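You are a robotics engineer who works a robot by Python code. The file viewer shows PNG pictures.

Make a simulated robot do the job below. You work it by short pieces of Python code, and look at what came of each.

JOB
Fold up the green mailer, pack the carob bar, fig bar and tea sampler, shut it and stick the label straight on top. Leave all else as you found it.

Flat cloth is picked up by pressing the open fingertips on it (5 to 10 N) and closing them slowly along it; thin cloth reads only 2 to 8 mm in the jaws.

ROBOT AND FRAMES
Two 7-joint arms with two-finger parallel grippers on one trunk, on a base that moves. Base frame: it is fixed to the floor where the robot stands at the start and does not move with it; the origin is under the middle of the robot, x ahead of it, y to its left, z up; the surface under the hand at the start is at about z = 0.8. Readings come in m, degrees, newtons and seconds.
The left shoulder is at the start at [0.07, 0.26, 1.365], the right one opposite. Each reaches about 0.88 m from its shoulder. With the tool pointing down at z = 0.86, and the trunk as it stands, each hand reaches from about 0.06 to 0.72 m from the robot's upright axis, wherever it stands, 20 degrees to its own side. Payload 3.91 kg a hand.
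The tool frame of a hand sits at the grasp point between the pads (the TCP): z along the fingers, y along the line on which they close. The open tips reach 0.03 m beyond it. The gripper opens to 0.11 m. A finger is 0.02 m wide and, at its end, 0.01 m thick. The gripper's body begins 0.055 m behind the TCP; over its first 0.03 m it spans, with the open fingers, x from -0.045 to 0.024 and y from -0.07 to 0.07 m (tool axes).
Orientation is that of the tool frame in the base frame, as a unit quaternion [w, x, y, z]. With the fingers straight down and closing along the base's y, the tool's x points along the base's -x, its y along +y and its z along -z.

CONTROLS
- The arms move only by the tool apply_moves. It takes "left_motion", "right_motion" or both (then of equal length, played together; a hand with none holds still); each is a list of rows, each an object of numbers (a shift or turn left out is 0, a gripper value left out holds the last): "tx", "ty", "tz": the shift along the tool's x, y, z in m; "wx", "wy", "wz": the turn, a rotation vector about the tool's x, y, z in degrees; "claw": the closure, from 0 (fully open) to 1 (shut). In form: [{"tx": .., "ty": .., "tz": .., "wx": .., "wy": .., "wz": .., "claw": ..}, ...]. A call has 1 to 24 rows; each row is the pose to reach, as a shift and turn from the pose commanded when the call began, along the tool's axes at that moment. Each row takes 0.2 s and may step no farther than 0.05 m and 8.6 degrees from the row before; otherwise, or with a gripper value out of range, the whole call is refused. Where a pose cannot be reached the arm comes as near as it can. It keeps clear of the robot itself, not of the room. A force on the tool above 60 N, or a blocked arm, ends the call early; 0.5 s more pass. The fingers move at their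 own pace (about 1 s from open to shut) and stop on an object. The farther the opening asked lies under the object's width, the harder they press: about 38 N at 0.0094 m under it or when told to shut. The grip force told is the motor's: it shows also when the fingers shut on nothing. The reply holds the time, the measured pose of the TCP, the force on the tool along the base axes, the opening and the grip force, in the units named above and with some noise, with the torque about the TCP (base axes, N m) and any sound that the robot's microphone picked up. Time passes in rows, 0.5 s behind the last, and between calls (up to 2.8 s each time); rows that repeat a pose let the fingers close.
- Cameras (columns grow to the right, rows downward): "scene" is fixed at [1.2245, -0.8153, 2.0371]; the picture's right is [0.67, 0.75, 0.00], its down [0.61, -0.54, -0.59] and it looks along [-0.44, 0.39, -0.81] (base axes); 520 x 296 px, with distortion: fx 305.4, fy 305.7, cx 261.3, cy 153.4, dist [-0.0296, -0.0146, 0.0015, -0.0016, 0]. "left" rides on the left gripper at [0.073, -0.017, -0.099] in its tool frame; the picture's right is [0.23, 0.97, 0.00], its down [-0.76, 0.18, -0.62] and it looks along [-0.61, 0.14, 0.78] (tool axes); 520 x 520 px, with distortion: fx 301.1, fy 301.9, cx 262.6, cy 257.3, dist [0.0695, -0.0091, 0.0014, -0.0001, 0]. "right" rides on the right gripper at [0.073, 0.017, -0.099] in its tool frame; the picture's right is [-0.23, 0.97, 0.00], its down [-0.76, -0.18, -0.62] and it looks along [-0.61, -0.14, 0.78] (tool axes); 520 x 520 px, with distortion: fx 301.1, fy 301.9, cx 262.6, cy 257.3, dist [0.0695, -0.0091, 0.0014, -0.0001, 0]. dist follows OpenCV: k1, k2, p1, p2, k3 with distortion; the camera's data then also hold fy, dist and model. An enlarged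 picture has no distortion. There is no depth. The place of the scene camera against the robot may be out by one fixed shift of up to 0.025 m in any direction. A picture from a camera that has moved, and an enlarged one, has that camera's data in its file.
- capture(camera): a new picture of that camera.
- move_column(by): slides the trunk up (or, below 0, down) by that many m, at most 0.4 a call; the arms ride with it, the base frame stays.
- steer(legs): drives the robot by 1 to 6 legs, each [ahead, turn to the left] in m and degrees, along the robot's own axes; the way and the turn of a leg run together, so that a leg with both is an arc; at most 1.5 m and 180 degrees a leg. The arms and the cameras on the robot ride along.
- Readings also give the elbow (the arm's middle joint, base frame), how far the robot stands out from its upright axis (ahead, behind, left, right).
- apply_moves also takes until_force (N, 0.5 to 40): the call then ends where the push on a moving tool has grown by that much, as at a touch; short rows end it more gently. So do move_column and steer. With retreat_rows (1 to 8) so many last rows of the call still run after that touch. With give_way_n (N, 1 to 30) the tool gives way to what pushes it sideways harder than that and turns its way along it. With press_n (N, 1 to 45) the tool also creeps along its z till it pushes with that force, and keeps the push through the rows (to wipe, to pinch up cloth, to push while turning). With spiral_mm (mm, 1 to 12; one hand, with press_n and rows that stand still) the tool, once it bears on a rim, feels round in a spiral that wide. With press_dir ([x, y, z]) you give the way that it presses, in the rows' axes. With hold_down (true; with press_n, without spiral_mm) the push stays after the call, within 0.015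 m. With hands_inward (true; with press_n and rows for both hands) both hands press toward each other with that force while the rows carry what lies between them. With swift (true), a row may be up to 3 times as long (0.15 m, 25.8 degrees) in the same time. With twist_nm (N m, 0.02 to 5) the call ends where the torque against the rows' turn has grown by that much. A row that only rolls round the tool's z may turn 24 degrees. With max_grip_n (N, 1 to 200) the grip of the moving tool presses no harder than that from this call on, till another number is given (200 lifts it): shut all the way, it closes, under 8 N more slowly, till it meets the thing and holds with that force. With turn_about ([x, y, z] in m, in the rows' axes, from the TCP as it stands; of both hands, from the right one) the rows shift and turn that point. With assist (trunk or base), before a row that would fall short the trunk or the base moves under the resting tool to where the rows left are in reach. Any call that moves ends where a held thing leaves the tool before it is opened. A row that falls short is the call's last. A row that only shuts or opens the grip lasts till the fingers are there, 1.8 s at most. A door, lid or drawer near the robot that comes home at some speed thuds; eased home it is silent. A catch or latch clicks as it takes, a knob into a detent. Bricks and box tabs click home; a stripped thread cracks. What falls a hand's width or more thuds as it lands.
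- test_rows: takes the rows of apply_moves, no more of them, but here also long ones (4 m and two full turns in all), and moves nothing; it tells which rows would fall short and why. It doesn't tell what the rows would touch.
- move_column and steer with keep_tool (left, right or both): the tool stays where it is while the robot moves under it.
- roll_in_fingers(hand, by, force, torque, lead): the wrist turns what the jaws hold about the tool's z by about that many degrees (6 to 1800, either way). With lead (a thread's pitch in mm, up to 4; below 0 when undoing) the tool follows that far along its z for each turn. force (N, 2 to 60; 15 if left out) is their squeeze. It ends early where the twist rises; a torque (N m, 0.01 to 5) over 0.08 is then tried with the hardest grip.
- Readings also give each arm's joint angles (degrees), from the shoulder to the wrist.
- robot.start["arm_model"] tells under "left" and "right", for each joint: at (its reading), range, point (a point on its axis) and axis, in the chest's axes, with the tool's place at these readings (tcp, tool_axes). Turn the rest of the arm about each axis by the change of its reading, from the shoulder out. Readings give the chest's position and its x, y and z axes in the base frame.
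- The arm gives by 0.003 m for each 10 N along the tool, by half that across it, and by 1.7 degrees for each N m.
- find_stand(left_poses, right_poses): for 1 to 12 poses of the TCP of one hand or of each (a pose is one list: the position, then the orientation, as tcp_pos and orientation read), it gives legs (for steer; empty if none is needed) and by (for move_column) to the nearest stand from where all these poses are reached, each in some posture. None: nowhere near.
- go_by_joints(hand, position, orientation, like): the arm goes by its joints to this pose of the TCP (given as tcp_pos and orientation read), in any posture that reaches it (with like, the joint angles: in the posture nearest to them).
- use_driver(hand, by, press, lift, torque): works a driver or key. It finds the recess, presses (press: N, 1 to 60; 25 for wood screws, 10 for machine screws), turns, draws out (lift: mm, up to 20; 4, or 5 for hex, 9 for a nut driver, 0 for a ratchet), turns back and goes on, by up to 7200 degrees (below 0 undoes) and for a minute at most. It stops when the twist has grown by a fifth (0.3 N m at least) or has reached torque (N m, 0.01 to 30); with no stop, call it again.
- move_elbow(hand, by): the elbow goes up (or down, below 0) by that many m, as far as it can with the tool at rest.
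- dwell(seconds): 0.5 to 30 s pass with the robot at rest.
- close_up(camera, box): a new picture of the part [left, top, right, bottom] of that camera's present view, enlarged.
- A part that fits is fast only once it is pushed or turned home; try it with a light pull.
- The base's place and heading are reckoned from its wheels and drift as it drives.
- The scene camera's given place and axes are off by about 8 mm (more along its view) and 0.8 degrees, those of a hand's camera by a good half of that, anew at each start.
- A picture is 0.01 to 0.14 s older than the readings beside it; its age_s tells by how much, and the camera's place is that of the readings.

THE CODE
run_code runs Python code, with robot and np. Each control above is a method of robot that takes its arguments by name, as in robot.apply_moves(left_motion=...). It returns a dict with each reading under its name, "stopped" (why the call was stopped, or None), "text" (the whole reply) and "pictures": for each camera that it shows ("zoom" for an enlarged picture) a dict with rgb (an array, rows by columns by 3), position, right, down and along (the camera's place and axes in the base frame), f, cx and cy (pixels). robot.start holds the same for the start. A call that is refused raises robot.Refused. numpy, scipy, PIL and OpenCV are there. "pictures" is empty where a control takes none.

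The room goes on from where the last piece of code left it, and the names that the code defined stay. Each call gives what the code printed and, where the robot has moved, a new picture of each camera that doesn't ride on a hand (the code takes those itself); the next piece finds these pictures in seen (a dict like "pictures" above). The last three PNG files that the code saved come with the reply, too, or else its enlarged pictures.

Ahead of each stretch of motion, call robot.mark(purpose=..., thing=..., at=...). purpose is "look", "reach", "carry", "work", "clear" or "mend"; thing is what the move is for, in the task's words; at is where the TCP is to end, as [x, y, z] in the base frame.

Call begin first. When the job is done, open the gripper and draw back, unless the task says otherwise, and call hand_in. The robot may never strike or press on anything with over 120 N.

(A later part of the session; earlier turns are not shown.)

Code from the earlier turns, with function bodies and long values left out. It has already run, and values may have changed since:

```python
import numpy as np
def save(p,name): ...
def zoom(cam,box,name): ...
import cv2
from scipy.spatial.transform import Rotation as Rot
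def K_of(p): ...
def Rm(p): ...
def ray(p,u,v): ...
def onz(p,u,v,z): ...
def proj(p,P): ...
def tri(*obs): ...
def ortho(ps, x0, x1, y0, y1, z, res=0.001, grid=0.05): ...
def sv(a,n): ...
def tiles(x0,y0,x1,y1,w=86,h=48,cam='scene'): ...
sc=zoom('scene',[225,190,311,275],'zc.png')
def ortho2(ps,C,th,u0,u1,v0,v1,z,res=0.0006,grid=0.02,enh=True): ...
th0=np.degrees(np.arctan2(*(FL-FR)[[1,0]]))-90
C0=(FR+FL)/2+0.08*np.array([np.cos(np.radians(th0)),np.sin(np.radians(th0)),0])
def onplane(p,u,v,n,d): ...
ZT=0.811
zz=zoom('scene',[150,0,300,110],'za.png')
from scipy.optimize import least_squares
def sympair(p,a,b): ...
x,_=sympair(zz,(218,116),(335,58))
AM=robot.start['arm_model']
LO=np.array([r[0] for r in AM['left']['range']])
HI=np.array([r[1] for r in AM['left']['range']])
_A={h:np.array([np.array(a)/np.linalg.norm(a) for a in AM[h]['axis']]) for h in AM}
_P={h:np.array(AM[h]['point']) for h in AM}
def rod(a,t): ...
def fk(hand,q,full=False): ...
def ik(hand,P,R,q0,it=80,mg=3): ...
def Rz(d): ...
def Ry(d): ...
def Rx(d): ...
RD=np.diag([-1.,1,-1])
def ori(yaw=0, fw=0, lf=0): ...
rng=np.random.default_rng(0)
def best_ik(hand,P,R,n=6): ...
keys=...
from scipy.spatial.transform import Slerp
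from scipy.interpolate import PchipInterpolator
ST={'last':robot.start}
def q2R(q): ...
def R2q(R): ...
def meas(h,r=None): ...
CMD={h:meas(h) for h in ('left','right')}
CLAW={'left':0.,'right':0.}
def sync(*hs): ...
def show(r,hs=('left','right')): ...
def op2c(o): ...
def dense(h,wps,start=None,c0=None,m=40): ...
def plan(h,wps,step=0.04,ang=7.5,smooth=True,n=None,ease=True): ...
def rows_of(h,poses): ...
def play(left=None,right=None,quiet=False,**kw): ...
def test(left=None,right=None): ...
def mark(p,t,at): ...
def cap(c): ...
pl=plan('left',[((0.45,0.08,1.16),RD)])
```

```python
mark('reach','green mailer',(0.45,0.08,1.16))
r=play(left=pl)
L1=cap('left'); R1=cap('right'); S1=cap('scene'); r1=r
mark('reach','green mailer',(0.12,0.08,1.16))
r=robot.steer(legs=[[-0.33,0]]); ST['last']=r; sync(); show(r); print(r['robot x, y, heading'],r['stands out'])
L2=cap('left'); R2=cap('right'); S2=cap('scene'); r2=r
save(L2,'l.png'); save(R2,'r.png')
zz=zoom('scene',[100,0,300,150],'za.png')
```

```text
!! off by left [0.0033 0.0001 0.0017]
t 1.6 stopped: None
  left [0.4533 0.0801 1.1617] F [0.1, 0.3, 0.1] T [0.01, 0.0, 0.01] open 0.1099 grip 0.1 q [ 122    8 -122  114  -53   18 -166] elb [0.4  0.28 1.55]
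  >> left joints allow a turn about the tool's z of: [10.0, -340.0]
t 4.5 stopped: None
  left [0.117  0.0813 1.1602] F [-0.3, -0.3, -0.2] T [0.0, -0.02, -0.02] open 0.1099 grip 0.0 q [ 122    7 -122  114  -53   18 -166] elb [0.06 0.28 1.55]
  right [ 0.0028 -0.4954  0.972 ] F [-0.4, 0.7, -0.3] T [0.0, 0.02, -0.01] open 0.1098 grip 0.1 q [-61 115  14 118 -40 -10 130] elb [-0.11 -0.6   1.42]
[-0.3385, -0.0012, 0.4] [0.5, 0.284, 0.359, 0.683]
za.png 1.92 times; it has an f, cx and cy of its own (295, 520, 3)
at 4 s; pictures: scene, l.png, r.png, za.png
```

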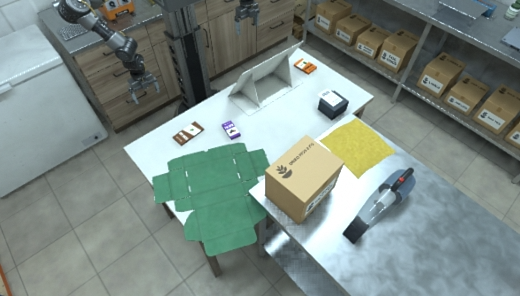

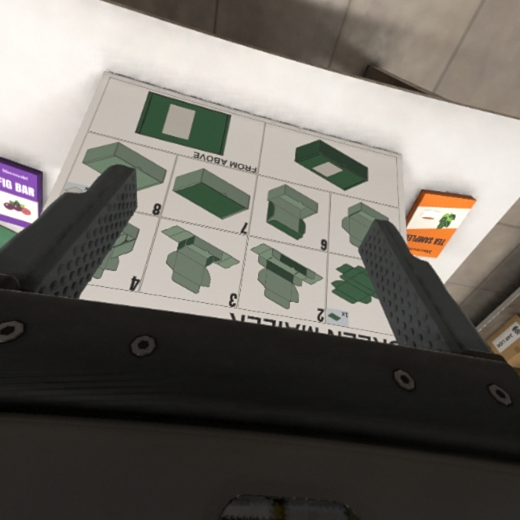

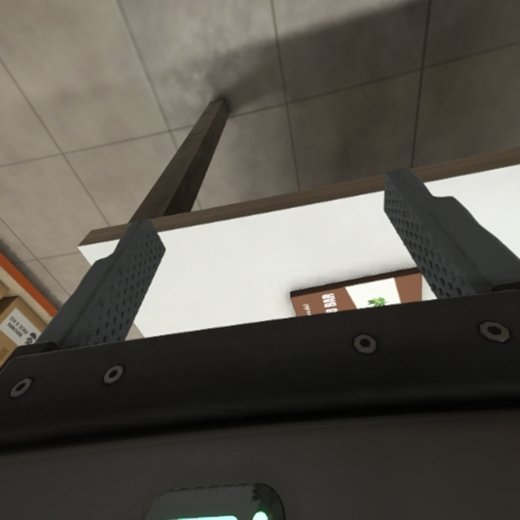

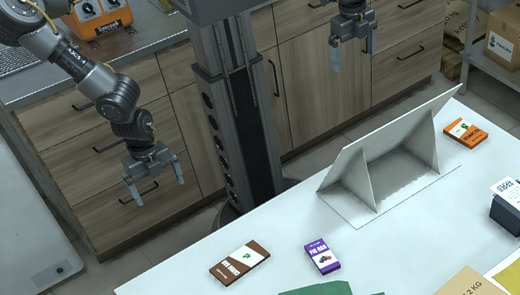

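```python
zs=[robot.close_up(camera='left',box=b)['pictures']['zoom'] for b in ([50,60,240,250],[220,90,410,280],[50,160,240,350],[220,160,410,350])]
def planeview(ps,O,ex,ey,w,h,res):
    X,Y=np.meshgrid(np.arange(0,w,res),np.arange(0,h,res))
    P=np.array(O)+X.reshape(-1,1)*np.array(ex)+Y.reshape(-1,1)*np.array(ey)
    out=np.zeros(X.shape+(3,),np.uint8)
    for p in ps:
        uv=proj(p,P).astype(np.float32); mx=uv[:,0].reshape(X.shape);my=uv[:,1].reshape(X.shape)
        im=cv2.remap(p['rgb'],mx,my,cv2.INTER_CUBIC); hh,ww=p['rgb'].shape[:2]
        ok=(mx>1)&(mx<ww-2)&(my>1)&(my<hh-2); out[ok]=im[ok]
    return out
ey=np.array([0.141-0.286,0,0.811-1.07]); Lc=np.linalg.norm(ey); ey/=Lc
sv(planeview([L2]+zs,(0.286,0.32,1.07),(0,-1,0),ey,0.44,Lc+0.01,0.00035),'card.png')
print('edge',onz(R2,80,246,ZT),onz(R2,519,163,ZT),'leg',onz(R2,220,99,0))
```

```text
edge [ 0.0713 -0.7045  0.811 ] [ 0.0769 -0.2891  0.811 ] leg [ 0.1061 -0.6546  0.    ]
at 4 s; pictures: card.png
```

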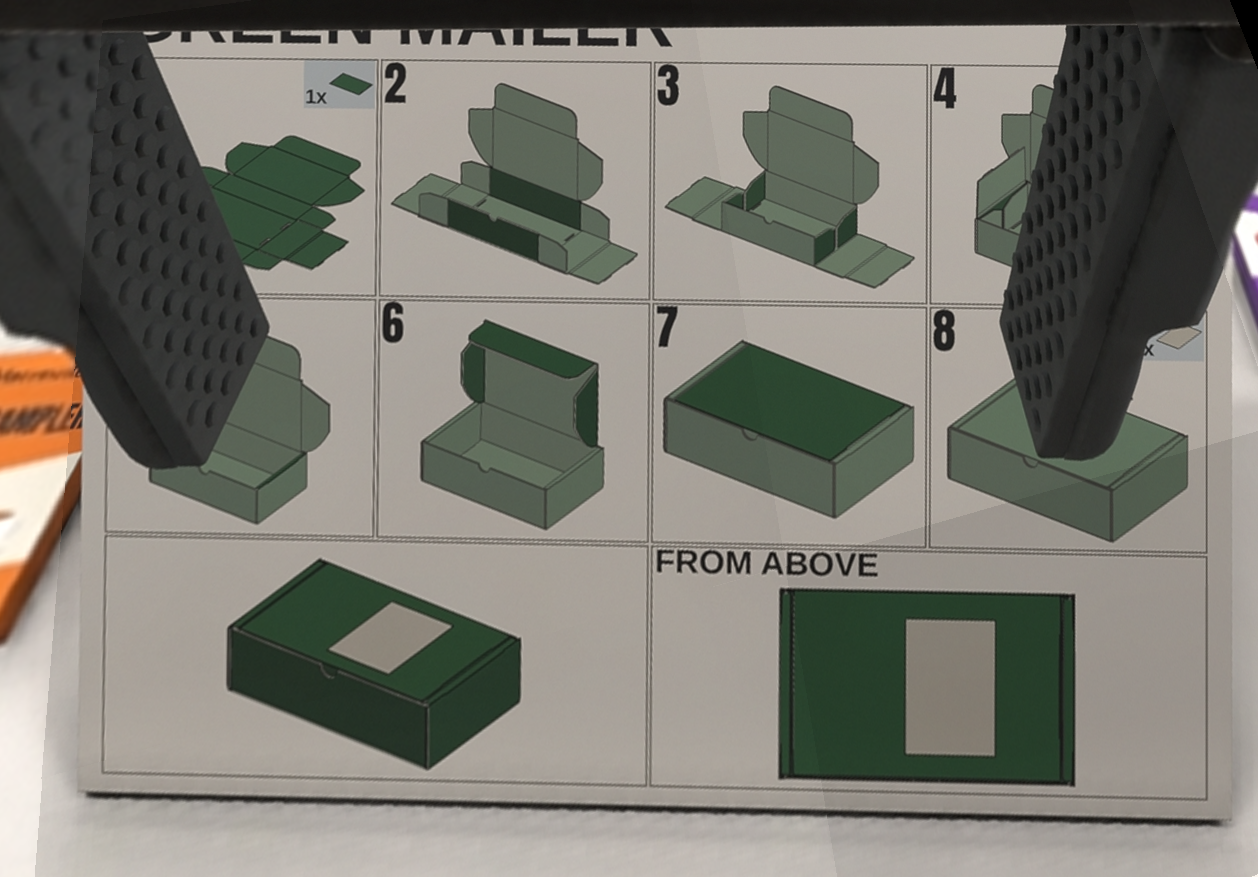

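```python
x0,y0,h0=r['robot x, y, heading']
def sim(legs,x,y,h):
    for d,t in legs:
        for k in range(50):
            hh=np.radians(h+t*(k+.5)/50); x+=d/50*np.cos(hh); y+=d/50*np.sin(hh)
        h+=t
    return x,y,h
f=lambda p: np.array(sim([[0,p[0]],[p[1],-25-h0-p[0]]],x0,y0,h0)[:2])-[0.02,-0.305]
s=least_squares(f,[-50,0.47]); legs=[[0,float(s.x[0])],[float(s.x[1]),float(-25-h0-s.x[0])]]; print(legs)
mark('reach','green mailer',(0.466,-0.425,1.16))
r=robot.steer(legs=legs); ST['last']=r; sync(); show(r); print(r['robot x, y, heading'],r['stands out'],r['chest position'])
L3=cap('left'); R3=cap('right'); S3=cap('scene'); r3=r
save(L3,'l.png'); save(R3,'r.png')
```

```text
[[0, -55.95720358801895], [0.4755247811323533, 30.55720358801895]]
t 10.2 stopped: None
  left [ 0.4833 -0.3796  1.1609] F [0.0, -0.1, -0.4] T [-0.02, 0.02, 0.01] open 0.1099 grip 0.0 q [ 122    7 -122  114  -53   18 -166] elb [ 0.51 -0.17  1.55]
  right [ 0.1539 -0.8649  0.9714] F [1.0, 0.1, 0.3] T [-0.01, 0.03, 0.0] open 0.1098 grip 0.1 q [-61 115  14 118 -40 -10 130] elb [ 0.01 -0.92  1.42]
[0.0338, -0.2797, -22.8] [0.5, 0.284, 0.36, 0.683] [0.0351, -0.2808, 1.3641]
at 10 s; pictures: scene, l.png, r.png
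```

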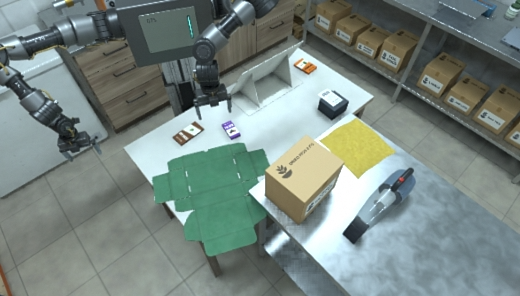

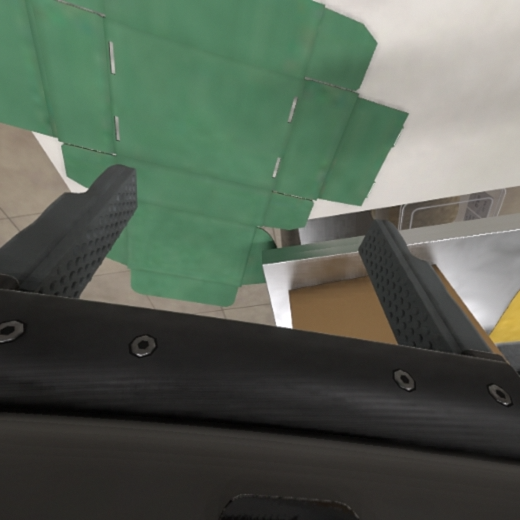

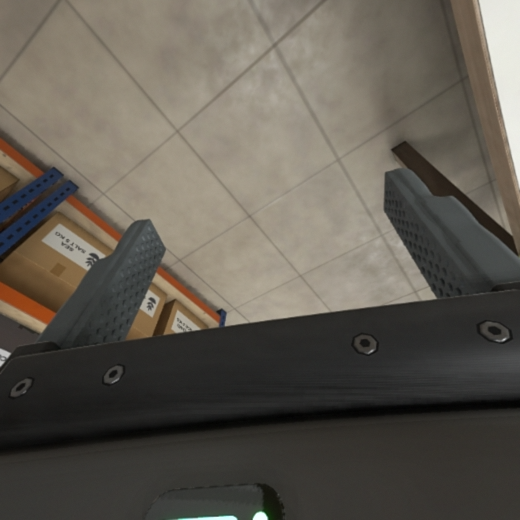

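```python
sv(ortho2([L3],C0,th0,-0.18,0.40,-0.31,0.31,0.812,res=0.00055,enh=False),'o1.png')
lz=zoom('left',[200,170,400,340],'za.png')
sz=zoom('scene',[190,70,260,130],'zb.png')
print(tri((L3,263,264),(sc,191,3)))
print('carton corner',tri((L3,289,290),(sc,248,18)))
```

```text
za.png 2.63 times; it has an f, cx and cy of its own (520, 520, 3)
zb.png 4.89 times; it has an f, cx and cy of its own (295, 520, 3)
(array([ 0.7151, -0.4272,  0.8832]), [0.007479312739475182, 0.007479312739474994])
carton corner (array([ 0.7781, -0.3908,  0.8866]), [0.006083851869098443, 0.006083851869098258])
at 10 s; pictures: o1.png, za.png, zb.png
```

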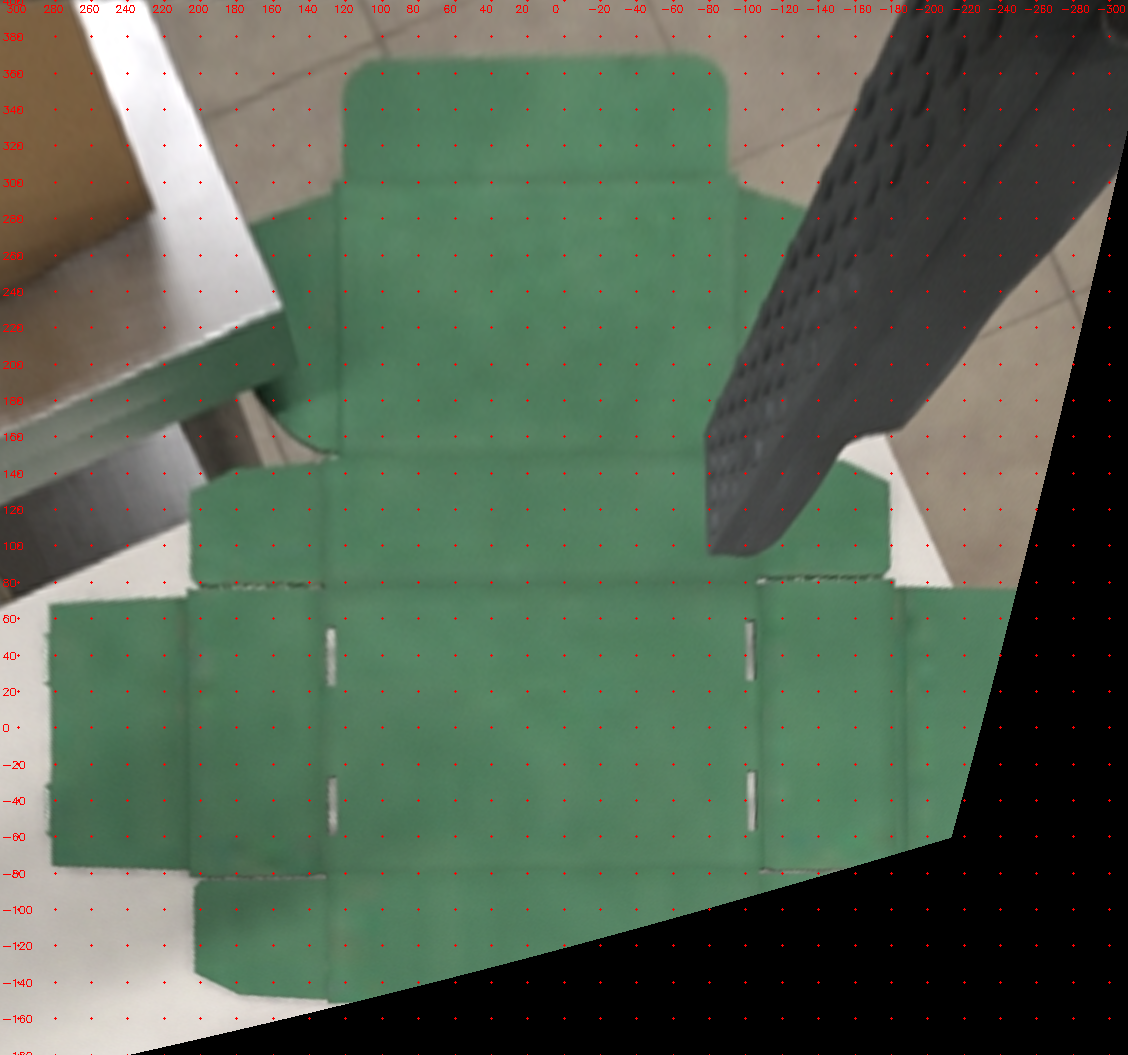

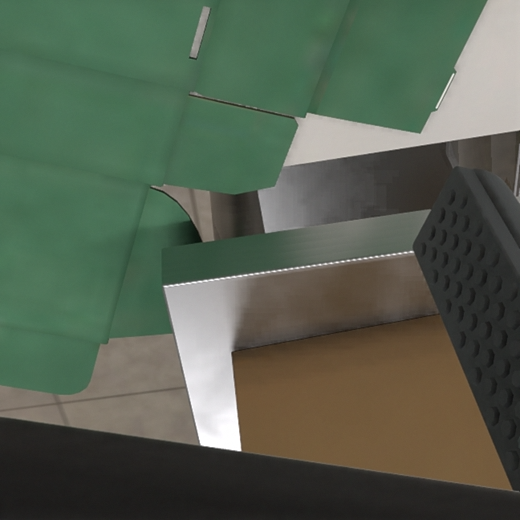

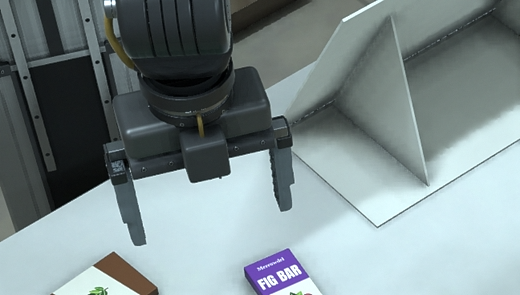

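```python
# ---------- box model (u ahead, v left, z up; metres) ----------
G=dict(a=0.080,b=0.1215,H=0.072,Hs=0.074,st=0.006,Hi=0.071,Hb=0.074,Ll=0.153,Lt=0.066)
ANG0=dict(F=0,B=0,lid=0,tuck=0,wL=0,wR=0,eFL=0,eFR=0,eBL=0,eBR=0,sL=0,sR=0,iL=0,iR=0)
def Tm(R=np.eye(3),t=(0,0,0)):
    T=np.eye(4);T[:3,:3]=R;T[:3,3]=t;return T
def child(T,org,dirdeg,ang): return T@Tm(Rz(dirdeg),(org[0],org[1],0))@Tm(Ry(-ang))
def panels(A):
    A={**ANG0,**A}; g=G; I=np.eye(4); out={}
    out['base']=(I,[(-g['a'],-g['b']),(g['a'],-g['b']),(g['a'],g['b']),(-g['a'],g['b'])])
    w=0.119
    TF=child(I,(-g['a'],0),180,A['F']); out['F']=(TF,[(0,-w),(g['H'],-w),(g['H'],w),(0,w)])
    TB=child(I,(g['a'],0),0,A['B']); out['B']=(TB,[(0,-w),(g['Hb'],-w),(g['Hb'],w),(0,w)])
    ear=[(0,0.003),(0.073,0.003),(0.073,0.055),(0.049,0.067),(0,0.070)]
    for n,T,s in (('eFL',TF,-1),('eFR',TF,1),('eBL',TB,1),('eBR',TB,-1)):
        out[n]=(child(T,(0,s*w),s*90,A[n]),[(x,-s*y) for x,y in ear])
    TL=child(TB,(g['Hb'],0),0,A['lid']); wl=0.111
    out['lid']=(TL,[(0,-wl),(g['Ll'],-wl),(g['Ll'],wl),(0,wl)])
    wing=[(0,0.002),(0.012,0.004),(0.024,0.011),(0.04,0.026),(0.062,0.062),(0.063,0.125),(0,0.147)]
    for n,s in (('wL',1),('wR',-1)): out[n]=(child(TL,(0,s*wl),s*90,A[n]),[(x,-s*y) for x,y in wing])
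    TT=child(TL,(g['Ll'],0),0,A['tuck']); t=g['Lt']
    out['tuck']=(TT,[(0,-0.106),(t-0.018,-0.106),(t-0.005,-0.1),(t,-0.086),(t,0.086),(t-0.005,0.1),(t-0.018,0.106),(0,0.106)])
    for n,s in (('L',1),('R',-1)):
        TS=child(I,(0,s*g['b']),s*90,A['s'+n]); out['s'+n]=(TS,[(0,-0.081),(g['Hs'],-0.081),(g['Hs'],0.081),(0,0.081)])
        Tp=child(TS,(g['Hs'],0),0,A['i'+n]/2); out['p'+n]=(Tp,[(0,-0.077),(g['st'],-0.077),(g['st'],0.077),(0,0.077)])
        Ti=child(Tp,(g['st'],0),0,A['i'+n]/2); out['i'+n]=(Ti,[(0,-0.076),(g['Hi'],-0.073),(g['Hi'],0.073),(0,0.076)])
    return out
BOX=dict(C=np.array([0.507,-0.4675,0.812]),th=-23.1); ANG=dict(ANG0)
def W(u,v,z=0,B=None):
    B=B or BOX; return B['C']+Rz(B['th'])@np.array([u,v,z],float)
def toB(P,B=None):
    B=B or BOX; return (np.array(P)-B['C'])@Rz(B['th'])
def WR(R,B=None): return Rz((B or BOX)['th'])@R
def ppt(name,x,y,A=None,B=None):
    T=panels(A if A is not None else ANG)[name][0]; return W(*(T@np.array([x,y,0,1]))[:3],B=B)
def overlay(p,name=None,A=None,B=None,scale=2,pts=None,only=None):
    im=cv2.resize(p['rgb'],None,fx=scale,fy=scale,interpolation=cv2.INTER_CUBIC)
    for n,(T,poly) in panels(A if A is not None else ANG).items():
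        if only is not None and n not in only: continue
        Q=[]; 
        for i in range(len(poly)):
            a=np.array(poly[i]);b=np.array(poly[(i+1)%len(poly)])
            for t in np.linspace(0,1,8): Q.append(W(*(T@np.r_[a+(b-a)*t,0,1])[:3],B=B))
        uv=(proj(p,np.array(Q))+0.5)*scale-0.5
        for a,b in zip(uv[:-1],uv[1:]):
            if max(abs(a).max(),abs(b).max())<5000: cv2.line(im,tuple(int(x) for x in a*8),tuple(int(x) for x in b*8),(255,40,200),1,cv2.LINE_AA,3)
    if pts is not None:
        for q in (proj(p,np.array(pts))+0.5)*scale-0.5:
            if abs(q).max()<5000: cv2.drawMarker(im,(int(q[0]),int(q[1])),(255,255,0),cv2.MARKER_CROSS,9,1)
    if name: sv(im,name)
    return im
# ---------- hand model ----------
def hand_boxes(h,o):
    cy=-0.017 if h=='left' else 0.017
    bx={'body':((-0.024,-0.07,-0.085),(0.024,0.07,-0.055)),'bump':((-0.045,-0.02,-0.11),(0,0.02,-0.055)),'house':((-0.032,-0.058,-0.12),(0.032,0.058,-0.075)),
        'wrist':((-0.043,-0.043,-0.30),(0.043,0.043,-0.11)),'cam':((0.03,cy-0.025,-0.135),(0.097,cy+0.025,-0.085))}
    for s,n in ((1,'f+'),(-1,'f-')):
        a,b=sorted((s*o/2,s*(o/2+0.010))); bx[n]=((-0.01,a,-0.005),(0.01,b,0.03))
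        a,b=sorted((s*o/2,s*(o/2+0.016))); bx[n+'root']=((-0.01,a,-0.055),(0.01,b,-0.005))
    return bx
def sdbox(Q,lo,hi):
    c=(np.array(lo)+hi)/2; e=(np.array(hi)-lo)/2; d=np.abs(Q-c)-e
    return np.linalg.norm(np.maximum(d,0),axis=1)+np.minimum(d.max(1),0)
_SMP={}
def samples(n,poly):
    key=(n,tuple(poly))
    if key not in _SMP:
        P=np.array(poly); xs=np.arange(P[:,0].min(),P[:,0].max(),0.005); ys=np.arange(P[:,1].min(),P[:,1].max(),0.005)
        c=(P*1e4).astype(np.float32)
        Q=[(x,y) for x in xs for y in ys if cv2.pointPolygonTest(c,(float(x*1e4),float(y*1e4)),False)>=0]
        for i in range(len(P)):
            a,b=P[i],P[(i+1)%len(P)]; Q+=[tuple(a+(b-a)*t) for t in np.linspace(0,1,max(2,int(np.linalg.norm(b-a)/0.002)))]
        _SMP[key]=np.c_[np.array(Q),np.zeros(len(Q)),np.ones(len(Q))]
    return _SMP[key]
def clear(h,P,R,o,A=None,B=None,thr=0.008):
    B=B or BOX; res=[]; bx=hand_boxes(h,o)
    for n,(T,poly) in panels(A if A is not None else ANG).items():
        Q=(samples(n,poly)@T.T)[:,:3]@Rz(B['th']).T+B['C']; Q=(Q-P)@R
        for k,(lo,hi) in bx.items():
            d=sdbox(Q,lo,hi).min()
            if d<thr: res.append('%s/%s %.0f'%(k,n,d*1000))
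    return res
def hand_pts(h,P,R,o):
    Q=[]
    for lo,hi in hand_boxes(h,o).values():
        Q+= [(x,y,z) for x in np.linspace(lo[0],hi[0],4) for y in np.linspace(lo[1],hi[1],4) for z in np.linspace(lo[2],hi[2],6)]
    return np.array(Q)@R.T+P
def hand_gap(Pl,Rl,ol,Pr,Rr,orr):
    Q=(hand_pts('left',Pl,Rl,ol)-Pr)@Rr; d1=min(sdbox(Q,*b).min() for b in hand_boxes('right',orr).values())
    Q=(hand_pts('right',Pr,Rr,orr)-Pl)@Rl; d2=min(sdbox(Q,*b).min() for b in hand_boxes('left',ol).values())
    return min(d1,d2)
def chest(r=None):
    r=r or ST['last']; return np.array(r['chest position']),np.array(r['chest axes']).T
def ikw(h,P,R,q0,low=0):
    c,Rc=chest(); c=c-[0,0,low]; q,e=ik(h,Rc.T@(P-c),Rc.T@R,q0); el=Rc@fk(h,q,True)[2][3]+c; return q,e,el
overlay(L3,'o1.png')
Rh=WR(ori(0,30,0)); Ph=W(-0.025,0.02,0)-Rh@np.array([0.01,0,0.03])
print(Ph)
for q0 in ([20,20,0,80,0,-50,0],[20,40,-30,70,-20,-50,30],[20,60,-50,70,-40,-20,60],[20,80,-70,70,-40,0,90],[60,60,-90,70,-40,0,120]):
    for dP in ([0,0,0.1],[0,0,0],[-0.05,-0.09,0]):
        q,e,el=ikw('left',Ph+dP,Rh,q0); print(np.round(q),round(e,4),el)
    print()
```

```text
[ 0.486  -0.4368  0.843 ]
[ 32.  11. -76. 105.  42. -97.  34.] 0.0 [ 0.4055 -0.11    1.0475]
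[ 14.  -0. -57.  88.  51. -72.   6.] 0.0001 [ 0.2876 -0.1329  1.0003]
[ 17. -14. -63.  72.  57. -68.   7.] 0.0001 [ 0.2623 -0.2195  1.0217]

[ 20.   4. -44. 106. -34. -96.  78.] 0.0 [ 0.3427 -0.1184  1.0158]
[ 26.  12. -68.  92.  -4. -79.  72.] 0.0 [ 0.3811 -0.09    1.031 ]
[ 30.  -2. -76.  79.   1. -80.  75.] 0.0001 [ 0.3651 -0.1807  1.0414]

[ 60.   9. -89.  98. -81. -59. 169.] 0.0248 [ 0.5137 -0.1659  1.1741]
[ 33.  12. -71.  90. -31. -77. 101.] 0.0 [ 0.4142 -0.1006  1.0522]
[ 38.  -2. -78.  76. -36. -78. 113.] 0.0001 [ 0.4003 -0.2009  1.0703]

[ 60.   9. -89.  98. -81. -59. 169.] 0.0248 [ 0.5137 -0.1659  1.1741]
[ 45.  10. -85.  87. -55. -70. 137.] 0.0002 [ 0.4646 -0.1375  1.1008]
[ 51.  -7. -95.  71. -59. -65. 151.] 0.0 [ 0.435  -0.2506  1.1287]

[ 60.   9. -89.  98. -81. -59. 169.] 0.0248 [ 0.5137 -0.1659  1.1741]
[ 51.   9. -94.  87. -58. -65. 149.] 0.0 [ 0.4822 -0.1572  1.1263]
[ 51.  -7. -95.  71. -59. -64. 152.] 0.0 [ 0.4355 -0.2517  1.13  ]
at 10 s; pictures: o1.png
```

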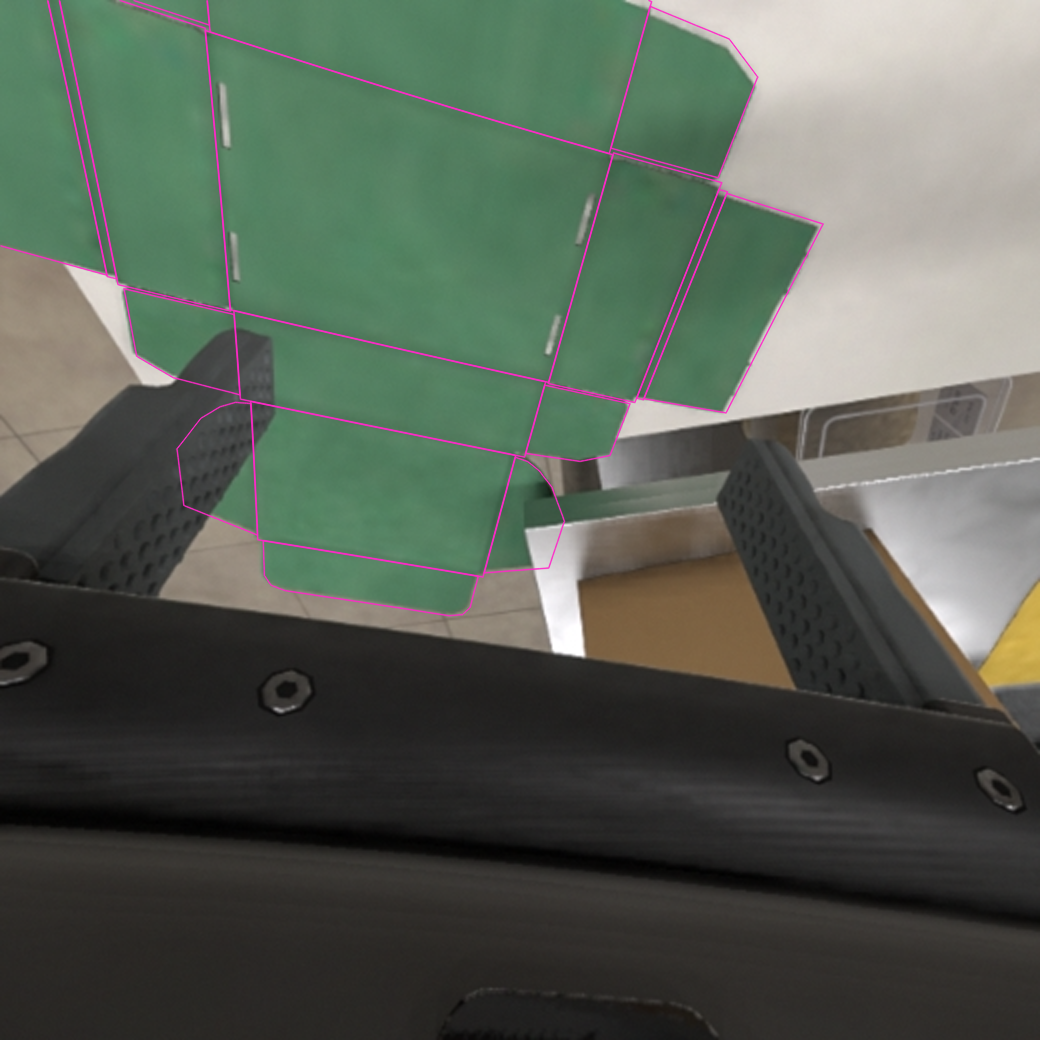

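```python
STAND=np.array([(0.145+0.145*t,y,0.811+0.26*t) for t in np.linspace(0,1,10) for y in np.linspace(-0.10,0.32,22)])
CART=np.array([(x,y,z) for x in (0.77,0.85) for y in np.linspace(-0.385,-0.1,15) for z in np.linspace(0.885,1.07,8)]+[(0.712,y,z) for y in np.linspace(-0.42,0.3,30) for z in (0.85,0.885)]+[(x,-0.42,0.885) for x in np.linspace(0.712,1,12)])
def segd(Q,a,b):
    t=np.clip((Q-a)@(b-a)/((b-a)@(b-a)),0,1); return np.linalg.norm(Q-a-t[:,None]*(b-a),axis=1).min()
def armclear(h,q,low=0,Q=None):
    c,Rc=chest(); c=c-[0,0,low]; p,R,pts,_=fk(h,q,True); pts=pts@Rc.T+c; p=Rc@p+c
    Q=np.vstack([STAND,CART]) if Q is None else Q
    return min(segd(Q,pts[1],pts[3])-0.062,segd(Q,pts[3],pts[4])-0.055,segd(Q,pts[4],pts[6])-0.05)
def family(h,P,R,low=0,n=30):
    out=[]
    for k in range(n):
        q0=rng.uniform(LO,HI); q,e,el=ikw(h,P,R,q0,low)
        if e<1e-3: out.append((el[2],q,el))
    out.sort(key=lambda x:x[0]); keep=[]
    for z,q,el in out:
        if all(np.abs(q-k[1]).max()>22 for k in keep): keep.append((z,q,el))
    for z,q,el in keep: print('   ',np.round(q).astype(int),np.round(el,2),'clr %.3f'%armclear(h,q,low))
B1=dict(C=np.array([0.455,-0.56,0.812]),th=-22.)
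for nm,Rb,p in (('fw25',ori(0,25,0),(-0.025,0.02,0.03)),('vert',ori(0),(0,0.05,0.03)),('fw20 right15',ori(-20,20,-15),(-0.025,0.04,0.03)),('side lift',ori(0),(0,0.225,0.03)),('side up',ori(0),(0,0.09,0.16)),('ear',ori(0,10,-45),(0.1,0.19,0.06))):
    print(nm); family('left',W(*p,B=B1),WR(Rb,B1),0.03)
```

```text
fw25
    [ 18 -20 -56  71  71 -72 -12] [ 0.25 -0.26  1.01] clr 0.056
    [ 46  -8 -76  70 -71 -71 146] [ 0.42 -0.25  1.08] clr 0.078
vert
    [ 25 -17 -31  69  -4 -98  39] [ 0.31 -0.25  1.02] clr 0.042
    [ 28 -20 -42  60  53 -97  -6] [ 0.31 -0.28  1.04] clr 0.064
    [ 65 -11 -95  51 -74 -19 151] [ 0.46 -0.29  1.18] clr 0.143
fw20 right15
    [ 13  -6 -40  89  -8 -78  29] [ 0.28 -0.17  0.97] clr -0.014
    [ 10 -11 -39  89  17 -78   3] [ 0.24 -0.18  0.98] clr 0.009
    [  7 -20 -34  86  44 -73 -31] [ 0.21 -0.23  0.99] clr 0.055
    [ 26   0 -49  86 -48 -72  80] [ 0.36 -0.16  1.  ] clr -0.014
    [ 43   5 -73  84 -57 -58 114] [ 0.45 -0.17  1.06] clr 0.054
    [  72   -3 -120   86  -42  -35  152] [ 0.51 -0.24  1.21] clr 0.154
side lift
    [  15   -5  -15   89   -3 -105   20] [ 0.3  -0.16  0.98] clr -0.026
    [  19    0  -31   87   35 -107   -4] [ 0.33 -0.14  0.98] clr -0.039
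    [  24    2  -42   83   61 -110  -19] [ 0.36 -0.14  1.  ] clr -0.025
    [ 61  16 -86  78 -79 -27 149] [ 0.53 -0.12  1.15] clr 0.126
side up
    [ 103  -11 -135   88  -42   14 -169] [ 0.5 -0.3  1.4] clr 0.214
ear
    [ 38 -19  58  58 -73 -90  35] [ 0.38 -0.25  1.06] clr 0.060
    [ 38  13 -21  58 -72 -23  88] [ 0.46 -0.1   1.06] clr 0.052
    [ 43  20 -43  62 -62  -8 100] [ 0.48 -0.07  1.08] clr 0.059
    [ 51  25 -68  67 -47   4 113] [ 0.51 -0.05  1.12] clr 0.062
    [  66   27 -104   71  -21   14  135] [ 0.55 -0.06  1.19] clr 0.062
    [  71  -20  113   54   79  -39 -136] [ 0.48 -0.29  1.2 ] clr 0.045
    [  78  -15  136   58   72  -22 -146] [ 0.5  -0.27  1.23] clr 0.048
at 10 s; pictures: none, as the robot has not moved
```

```python
def track(h,poses,q0=None,low=0,pr=True):
    q=np.array(q0 if q0 is not None else ST['last'][h+'_joint angles'],float); worst=0; clr=1; mg=99
    for P,R,*_ in poses:
        q,e,el=ikw(h,P,R,q,low); worst=max(worst,e); clr=min(clr,armclear(h,q,low)); 
    if pr: print('   end q',np.round(q).astype(int),'err %.4f'%worst,'clr %.3f'%clr,'elb',np.round(el,2))
    return q
def oriT(yaw,tilt): return Rz(yaw)@ori(0,tilt,0)
def tip2tcp(Pt,R,off=(0,0,0.03)): return np.array(Pt)-R@np.array(off,float)
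for yaw,tilt in ((0,25),(15,25),(30,25),(45,25),(30,15),(60,25),(180,-25),(180,0)):
    Rb=oriT(yaw,tilt); off=(0.01*np.sign(tilt),0,0.03)
    wps=[(tip2tcp(W(-0.025,0.02,0.08),WR(Rb),off),WR(Rb)),(tip2tcp(W(-0.025,0.02,0),WR(Rb),off),WR(Rb)),(tip2tcp(W(-0.025,0.02,0,B1),WR(Rb,B1),off),WR(Rb,B1))]
    if yaw>150: wps=[(CMD['left'][0],WR(ori(90)))]+wps
    pl=plan('left',wps); print(yaw,tilt); track('left',pl,low=0.03); test(left=pl)
```

```text
0 25
   end q [  76  -20 -128   76  -59  -30 -169] err 0.0023 clr 0.172 elb [ 0.45 -0.34  1.23]
TEST 13 rows: every row is in reach
15 25
   end q [  68  -20 -115   65  -73  -36 -164] err 0.0003 clr 0.155 elb [ 0.43 -0.33  1.19]
TEST 13 rows: every row is in reach
30 25
   end q [  58  -20  -97   53  -81  -50 -164] err 0.0070 clr 0.135 elb [ 0.41 -0.33  1.15]
TEST 13 rows: left hand would fall short: row 12, 13 (row 12: the arm would meet the robot's body; short by 0.008 m and 0.0 degrees; the last pose is in reach with the trunk moved by -0.05 m; with assist the robot looks for a place from which the rows are in reach)
45 25
   end q [  46  -20  -65   44  -81  -81 -169] err 0.0625 clr 0.106 elb [ 0.38 -0.31  1.1 ]
TEST 14 rows: left hand would fall short: row 13, 14 (row 13: the arm would meet the robot's body; short by 0.033 m and 0.0 degrees; the last pose is in reach with the trunk moved by -0.1 m; with assist the robot looks for a place from which the rows are in reach)
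30 15
   end q [  68  -20 -111   56  -73  -25 -159] err 0.0001 clr 0.157 elb [ 0.43 -0.33  1.19]
TEST 13 rows: every row is in reach
60 25
   end q [  40  -20  -51   46  -80  -93 -169] err 0.0335 clr 0.093 elb [ 0.36 -0.3   1.08]
TEST 16 rows: left hand would fall short: row 14, 15, 16 (row 14: the arm would meet the robot's body; short by 0.008 m and 0.0 degrees; no clear posture reaches the last pose from here; it does with the tool turned by [-11.0, -8.0, -6.0] degrees about the base axes; with assist the robot looks for a place from which the rows are in reach)
180 -25
   end q [  75  -19 -126   75  -60  -31    9] err 0.0002 clr 0.169 elb [ 0.45 -0.33  1.22]
TEST 33 rows: left hand would fall short: row 23, 24 (row 23: joint 3, 7 at its end (1 is at the shoulder); short by 0.039 m and 180.0 degrees; another posture of the arm reaches the last pose; with assist the robot looks for a place from which the rows are in reach)
180 0
   end q [  76  -19 -124   59  -58    3   -7] err 0.0002 clr 0.171 elb [ 0.45 -0.33  1.23]
TEST 33 rows: left hand would fall short: row 23, 24 (row 23: joint 3, 7 at its end (1 is at the shoulder); short by 0.039 m and 181.0 degrees; another posture of the arm reaches the last pose; with assist the robot looks for a place from which the rows are in reach)
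at 10 s; pictures: scene
```

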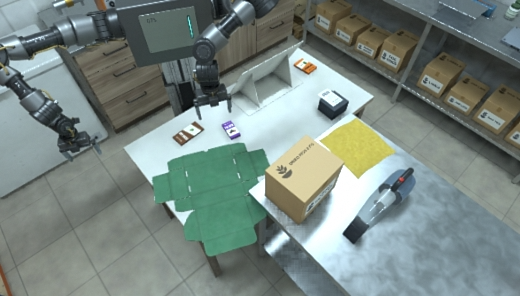

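```python
def dirR(z,xhint):
    z=np.array(z,float); z/=np.linalg.norm(z); x=np.array(xhint,float); x=x-z*(x@z); x/=np.linalg.norm(x); return np.stack([x,np.cross(z,x),z],1)
def pokeR(lam,phi,s=1):
    # fingers lean lam from the vertical toward s*v, swung phi toward +u; camera toward the robot
    l,p=np.radians([lam,phi]); return dirR([np.sin(l)*np.sin(p),s*np.sin(l)*np.cos(p),-np.cos(l)],[-1,0,0])
def back_path(B,lam=60,phi0=15,phi1=0,rho=0.048):
    out=[]
    for th in (0,15,30,45,60,75,90,105,120,130):
        t=np.radians(th); Rb=pokeR(lam,np.interp(th,[0,70],[phi0,phi1]))
        n=np.array([-np.sin(t),0,np.cos(t)]); 
        cs=np.array([(x,y,0.03) for x in (-0.01,0.01) for y in (-0.01,0.01)])@Rb.T
        sup=(cs-Rb[:,2]*0.03)@n
        tip=np.array([G['a']+rho*np.cos(t),np.interp(th,[0,40],[-0.125,-0.108]),rho*np.sin(t)])-n*(sup.max()+0.002)
        out.append((W(*(tip-Rb[:,2]*0.03),B=B),WR(Rb,B),1.,th))
    return out
for lam,phi0 in ((60,15),(55,20),(65,10)):
    bp=back_path(B1,lam,phi0); print(lam,phi0)
    for low in (0,0.05,0.1):
        print(low); family('right',bp[0][0],bp[0][1],low,12)
    for P,R,c,th in bp: print('  ',th,clear('right',P,R,0,dict(B=th,eBR=max(0,30-th/3)),B1,0.004))
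```

```text
60 15
0
0.05
    [ 44   6  72  20 -49 -83   4] [ 0.22 -0.71  1.05] clr 0.448
    [ 49  -4  71  37  30 -94 -67] [ 0.27 -0.66  1.07] clr 0.448
    [ 54  26 -80  30 -42  49 101] [ 0.21 -0.79  1.11] clr 0.448
    [ 57  10  87   5  51 -70 -90] [ 0.25 -0.75  1.11] clr 0.448
0.1
    [  54   -2   61   34   67 -100  -96] [ 0.29 -0.68  1.05] clr 0.444
    [ 54  23 -39  18 -76  20  69] [ 0.23 -0.78  1.07] clr 0.448
    [ 55  36 -79  51 -37  40 113] [ 0.17 -0.83  1.08] clr 0.448
    [  63   37 -107   57   -5   44  138] [ 0.18 -0.85  1.11] clr 0.448
   0 ['f+/B 3', 'body/eBR 4', 'f+/eBR 3', 'f+root/eBR -4', 'house/iR -4']
   15 ['f+/B -1', 'f+/eBR -3', 'f+root/eBR -6', 'f-root/eBR -1']
   30 ['f+/B -3', 'body/eBR 0', 'bump/eBR 2', 'f+/eBR -4', 'f+root/eBR -5', 'f-/eBR 1', 'f-root/eBR -5']
   45 ['f+/B -3', 'f-/B 2', 'body/eBR -1', 'f+/eBR -4', 'f+root/eBR -7', 'f-/eBR 0', 'f-root/eBR -6']
   60 ['f+/B -2', 'f-/B 3', 'body/eBR 3', 'f+/eBR -2', 'f+root/eBR -6', 'f-/eBR 1', 'f-root/eBR -2', 'body/wR 3']
   75 ['f+/B -0', 'f-/B 3', 'f+/eBR -1', 'f+root/eBR -1', 'f-/eBR 2', 'f-root/eBR 1', 'body/wR -14', 'house/wR -2']
   90 ['f+/B 2', 'f-/B 2', 'f+/eBR 2', 'f+root/eBR 2', 'f-/eBR 2', 'f-root/eBR 2', 'body/wR -12', 'house/wR -2', 'f+root/wR 3']
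   105 ['f-/B 3', 'f-/eBR 3']
   120 ['f-/B 2', 'f-/eBR 4']
   130 ['f-/B 3']
55 20
0
    [ 52   4  86  16  41 -70 -85] [ 0.25 -0.71  1.14] clr 0.439
    [ 51  19 -79  17 -41  47  95] [ 0.23 -0.75  1.14] clr 0.439
    [  53   27 -104   36   -5   45  130] [ 0.2  -0.79  1.15] clr 0.439
0.05
    [ 49  32 -69  46 -43  30 102] [ 0.17 -0.81  1.1 ] clr 0.439
    [ 50  20 -26  13 -72   5  59] [ 0.23 -0.77  1.1 ] clr 0.439
    [  58   14  130    5   71  -29 -122] [ 0.23 -0.77  1.11] clr 0.439
0.1
    [  45  -15   66   65   10 -104  -45] [ 0.28 -0.59  1.01] clr 0.418
    [  45  -13   58   62   36 -105  -65] [ 0.28 -0.6   1.01] clr 0.417
    [ 42  28 -27  48 -71   3  84] [ 0.16 -0.79  1.03] clr 0.439
    [  51   -6   54   44   75 -101 -101] [ 0.29 -0.65  1.04] clr 0.427
    [ 48  36 -57  57 -51  21 103] [ 0.15 -0.83  1.06] clr 0.439
    [ 58  40 -88  64 -25  30 123] [ 0.16 -0.85  1.1 ] clr 0.439
   0 ['f+/B 3', 'body/eBR 1', 'f+/eBR -1', 'f+root/eBR -8', 'body/iR -1', 'house/iR -1']
   15 ['f+/B -3', 'f+/eBR -5', 'f+root/eBR -2', 'f-/eBR 1', 'f-root/eBR -7']
   30 ['f+/B -5', 'f-/B 3', 'body/eBR 1', 'bump/eBR 1', 'f+/eBR -5', 'f+root/eBR -2', 'f-/eBR -1', 'f-root/eBR -8']
   45 ['f+/B -5', 'f-/B 1', 'body/eBR 1', 'f+/eBR -5', 'f+root/eBR -5', 'f-/eBR -1', 'f-root/eBR -8']
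   60 ['f+/B -3', 'f-/B 2', 'f+/eBR -5', 'f+root/eBR -5', 'f-/eBR -1', 'f-root/eBR -4', 'body/wR 3', 'f+root/wR 1']
   75 ['f+/B -1', 'f-/B 2', 'f+/eBR -1', 'f+root/eBR -1', 'f-/eBR 1', 'f-root/eBR -0', 'body/wR -15', 'house/wR -9', 'f+root/wR 1']
   90 ['f+/B 2', 'f-/B 2', 'f+/eBR 2', 'f+root/eBR 2', 'f-/eBR 2', 'f-root/eBR 2', 'body/wR -12', 'house/wR -9', 'f+root/wR 2']
   105 ['f-/B 3', 'f-/eBR 3']
   120 ['f-/B 2', 'f-/eBR 4']
   130 ['f-/B 3']
65 10
0
0.05
    [  51   18 -108   11   14   74  151] [ 0.22 -0.74  1.08] clr 0.456
    [ 52   8  77  10  14 -86 -54] [ 0.24 -0.74  1.09] clr 0.456
    [  54   17 -101   11  -14   74  126] [ 0.24 -0.74  1.09] clr 0.456
0.1
    [  49   -6   75   45    1 -107  -39] [ 0.27 -0.65  1.02] clr 0.450
    [  55   23 -128   18   55   62 -169] [ 0.21 -0.77  1.04] clr 0.456
    [  54    0   65   29   48 -101  -79] [ 0.28 -0.69  1.05] clr 0.456
    [ 59  22 -84  18 -55  61  93] [ 0.24 -0.77  1.08] clr 0.456
   0 ['f+/B 3', 'f+/eBR 3', 'f+root/eBR -0', 'house/iR 1']
   15 ['f+/B -1', 'f+/eBR -1', 'f+root/eBR -6']
   30 ['f+/B -2', 'body/eBR -0', 'f+/eBR -3', 'f+root/eBR -8', 'f-root/eBR 0']
   45 ['f+/B -2', 'f-/B 4', 'body/eBR -2', 'f+/eBR -3', 'f+root/eBR -8', 'f-/eBR 2', 'f-root/eBR -1']
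   60 ['f+/B -1', 'f-/B 4', 'body/eBR 1', 'f+/eBR -2', 'f+root/eBR -5', 'f-/eBR 2', 'f-root/eBR 0', 'body/wR 4']
   75 ['f+/B 0', 'f-/B 3', 'f+/eBR 0', 'f+root/eBR -0', 'f-/eBR 3', 'f-root/eBR 2', 'body/wR -13']
   90 ['f+/B 2', 'f-/B 2', 'f+/eBR 2', 'f+root/eBR 2', 'f-/eBR 2', 'f-root/eBR 2', 'body/wR -12']
   105 ['f-/B 3', 'f-/eBR 3']
   120 ['f-/B 2', 'f-/eBR 4']
   130 ['f-/B 3', 'f-/eBR 4']
at 10 s; pictures: none, as the robot has not moved
```

```python
B1=dict(C=np.array([0.465,-0.55,0.812]),th=-33.)
for lam,phi0 in ((72,0),(65,0),(78,0)):
    bp=back_path(B1,lam,phi0,0,0.05); print(lam,phi0)
    for low in (0.1,0.15):
        print(low); family('right',bp[0][0],bp[0][1],low,10)
    for P,R,c,th in bp: print('  ',th,clear('right',P,R,0,dict(B=th,eBR=max(0,(95-lam)*np.cos(np.radians(th)))),B1,0.002))
for yaw,tilt in ((15,25),(25,22)):
    Rb=oriT(yaw,tilt); off=(0.01,0,0.03)
    wps=[(tip2tcp(W(-0.022,0.04,0.08),WR(Rb),off),WR(Rb)),(tip2tcp(W(-0.022,0.04,0),WR(Rb),off),WR(Rb)),(tip2tcp(W(-0.022,0.04,0,B1),WR(Rb,B1),off),WR(Rb,B1))]
    pl=plan('left',wps); print(yaw,tilt); track('left',pl,low=0.14)
    for th in (110,120,130): print(th,clear('left',*wps[-1],0.08,dict(B=th),B1))
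```

```text
72 0
0.1
    [ 46  14  83   5 -55 -89  12] [ 0.19 -0.76  1.02] clr 0.476
    [  49   -4   87   44  -12 -111  -28] [ 0.26 -0.66  1.02] clr 0.464
    [  49   24 -114   17   55   70 -169] [ 0.19 -0.77  1.02] clr 0.476
    [  55    6   72   19   54 -100  -85] [ 0.26 -0.73  1.06] clr 0.476
    [ 57  17 -91   5 -55  80  93] [ 0.25 -0.74  1.06] clr 0.476
0.15
    [  50    8  104   16  -80 -112   37] [ 0.22 -0.73  0.97] clr 0.476
    [  58   27 -142   22   78   47 -147] [ 0.2  -0.8   1.01] clr 0.475
    [ 56  28 -56  25 -77  46  80] [ 0.21 -0.8   1.03] clr 0.476
   0 ['f+root/eBR 0']
   15 ['f+/B 1', 'f+/eBR 1', 'f+root/eBR -1']
   30 ['f+/B -0', 'body/eBR 2', 'f+/eBR -0', 'f+root/eBR -2']
   45 ['f+/B -0', 'body/eBR -1', 'f+/eBR -1', 'f+root/eBR -3']
   60 ['f+/B 0', 'body/eBR 1', 'f+/eBR 0', 'f+root/eBR -2']
   75 ['f+/B 1', 'f+/eBR 1', 'f+root/eBR 1', 'body/wR -4']
   90 ['f+/eBR 2', 'f+root/eBR 2', 'f-/eBR 2', 'f-root/eBR 2', 'body/wR -4']
   105 []
   120 []
   130 []
65 0
0.1
    [ 46   8  85  19 -69 -97  26] [ 0.22 -0.73  1.01] clr 0.468
    [ 56  26 -67  22 -68  49  85] [ 0.22 -0.79  1.08] clr 0.468
    [ 60  12  83   6  69 -79 -99] [ 0.25 -0.77  1.08] clr 0.468
    [  64   35 -127   49   30   51  168] [ 0.19 -0.84  1.1 ] clr 0.468
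0.15
    [ 50  30 -35  37 -81  21  85] [ 0.18 -0.81  1.01] clr 0.468
   0 ['f+root/eBR 0']
   15 ['f+/B 0', 'f+/eBR 0', 'f+root/eBR -2']
   30 ['f+/B -2', 'body/eBR 1', 'f+/eBR -2', 'f+root/eBR -3']
   45 ['f+/B -2', 'body/eBR 1', 'f+/eBR -1', 'f+root/eBR -4']
   60 ['f+/B -1', 'f+/eBR -1', 'f+root/eBR -2', 'body/wR 1']
   75 ['f+/B 1', 'f+/eBR 0', 'f+root/eBR 1', 'body/wR -13']
   90 ['f+/B 2', 'f-/B 2', 'f+/eBR 2', 'f+root/eBR 2', 'f-/eBR 2', 'f-root/eBR 2', 'body/wR -12']
   105 []
   120 []
   130 []
78 0
0.1
    [  49    0   90   35   -6 -109  -34] [ 0.25 -0.69  1.02] clr 0.480
    [ 54  18 -91   6 -39  86 106] [ 0.24 -0.74  1.05] clr 0.480
    [ 53   9  81  13  40 -99 -74] [ 0.24 -0.75  1.05] clr 0.480
0.15
    [  55   31 -119   32   61   62 -165] [ 0.18 -0.81  1.01] clr 0.480
    [  57    8   65   16   69 -112  -97] [ 0.26 -0.74  1.02] clr 0.480
    [ 53  37 -77  48 -34  61 118] [ 0.16 -0.84  1.03] clr 0.480
    [ 60  18 -91   5 -69  86  82] [ 0.26 -0.75  1.03] clr 0.480
    [  58   37 -111   48   32   61  169] [ 0.16 -0.84  1.03] clr 0.480
   0 ['f+root/eBR 0']
   15 ['f+/B 1', 'f+/eBR 1', 'f+root/eBR -1']
   30 ['f+/B 0', 'f+/eBR 0', 'f+root/eBR -1']
   45 ['f+/B 0', 'body/eBR -1', 'f+/eBR 0', 'f+root/eBR -1']
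   60 ['f+/B 1', 'body/eBR -0', 'f+/eBR 1', 'f+root/eBR -0']
   75 ['f+/B 1', 'body/eBR 1', 'f+/eBR 1', 'f+root/eBR 0']
   90 ['body/eBR 2', 'f+/eBR 2', 'f+root/eBR 2', 'f-/eBR 2', 'f-root/eBR 2', 'body/iR -1']
   105 ['body/iR 1']
   120 ['body/iR 0']
   130 ['body/iR -2']
15 25
   end q [  98  -20 -132   95  -57  -18 -150] err 0.0000 clr 0.102 elb [ 0.46 -0.34  1.25]
110 ['f+/base 0', 'f-/base 0']
120 ['f+/base 0', 'f-/base 0', 'wrist/tuck 2']
130 ['f+/base 0', 'f-/base 0', 'body/lid 2', 'bump/lid -10', 'house/lid -9', 'wrist/lid -25', 'wrist/tuck -40']
25 22
   end q [  97  -20 -129   90  -61  -12 -144] err 0.0000 clr 0.101 elb [ 0.46 -0.34  1.24]
110 ['f+/base 0', 'f-/base 0']
120 ['f+/base 0', 'f-/base 0', 'bump/lid 7', 'house/lid 4', 'wrist/lid -6', 'wrist/tuck -15']
130 ['f+/base 0', 'f-/base 0', 'body/lid -7', 'bump/lid -14', 'house/lid -17', 'wrist/lid -36', 'wrist/tuck -41']
at 10 s; pictures: none, as the robot has not moved
```

```python
Rb_h=oriT(14,30); offh=np.array([0.01,0,0.03]); tip_h=(-0.028,0.04)
Rh=WR(Rb_h); Pc=tip2tcp(W(*tip_h,0),Rh,offh)
mark('reach','green mailer',Pc)
r=robot.move_column(by=-0.14); ST['last']=r; sync(); show(r)
pl=plan('left',[(Pc+[0,0,0.02],Rh,op2c(0.085))])
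test(left=pl); 
r=play(left=pl)
L4=cap('left'); R4=cap('right'); r4=r
overlay(L4,'o1.png'); 
r=play(left=[(Pc+[0,0,0.02-0.004*k],Rh,None) for k in range(1,11)],until_force=3)
P,R=meas('left'); print('tip',P+R@offh)
save(R4,'r.png')
```

```text
t 12.5 stopped: None
  left [ 0.4815 -0.3796  1.0225] F [-0.6, -0.6, 0.0] T [0.03, 0.01, 0.0] open 0.1099 grip 0.2 q [ 122    8 -122  114  -53   18 -166] elb [ 0.52 -0.17  1.41]
  right [ 0.1517 -0.8649  0.8323] F [-0.1, 0.2, 0.3] T [0.01, -0.02, -0.02] open 0.1098 grip 0.0 q [-61 115  14 118 -40 -10 130] elb [ 0.01 -0.92  1.28]
TEST 6 rows: every row is in reach
t 14.3 stopped: None
  left [ 0.492  -0.4187  0.8629] F [0.5, 0.5, 0.8] T [0.01, -0.03, -0.01] open 0.0903 grip 0.0 q [  99  -12 -131  109  -68  -27 -135] elb [ 0.5  -0.3   1.26]
  >> left joints allow a turn about the tool's z of: [40.0, -310.0]
t 16.6 stopped: stopped in row 9 (left hand): the force on the tool changed by as much as was asked; the commanded pose now lies on the row's line, as far along as the tool got
  left [ 0.4923 -0.4186  0.8339] F [0.7, -0.9, 0.2] T [0.0, 0.05, 0.0] open 0.0852 grip 0.0 q [  93  -10 -129  106  -70  -31 -138] elb [ 0.5  -0.29  1.22]
  >> left joints allow a turn about the tool's z of: [40.0, -310.0] | stopped in row 9 (left hand): the force on the tool changed by as much as was asked; the commanded pose now lies on the row's line, as far along as the tool got
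tip [ 0.4985 -0.4196  0.8029]
at 17 s; pictures: scene, o1.png, r.png
```

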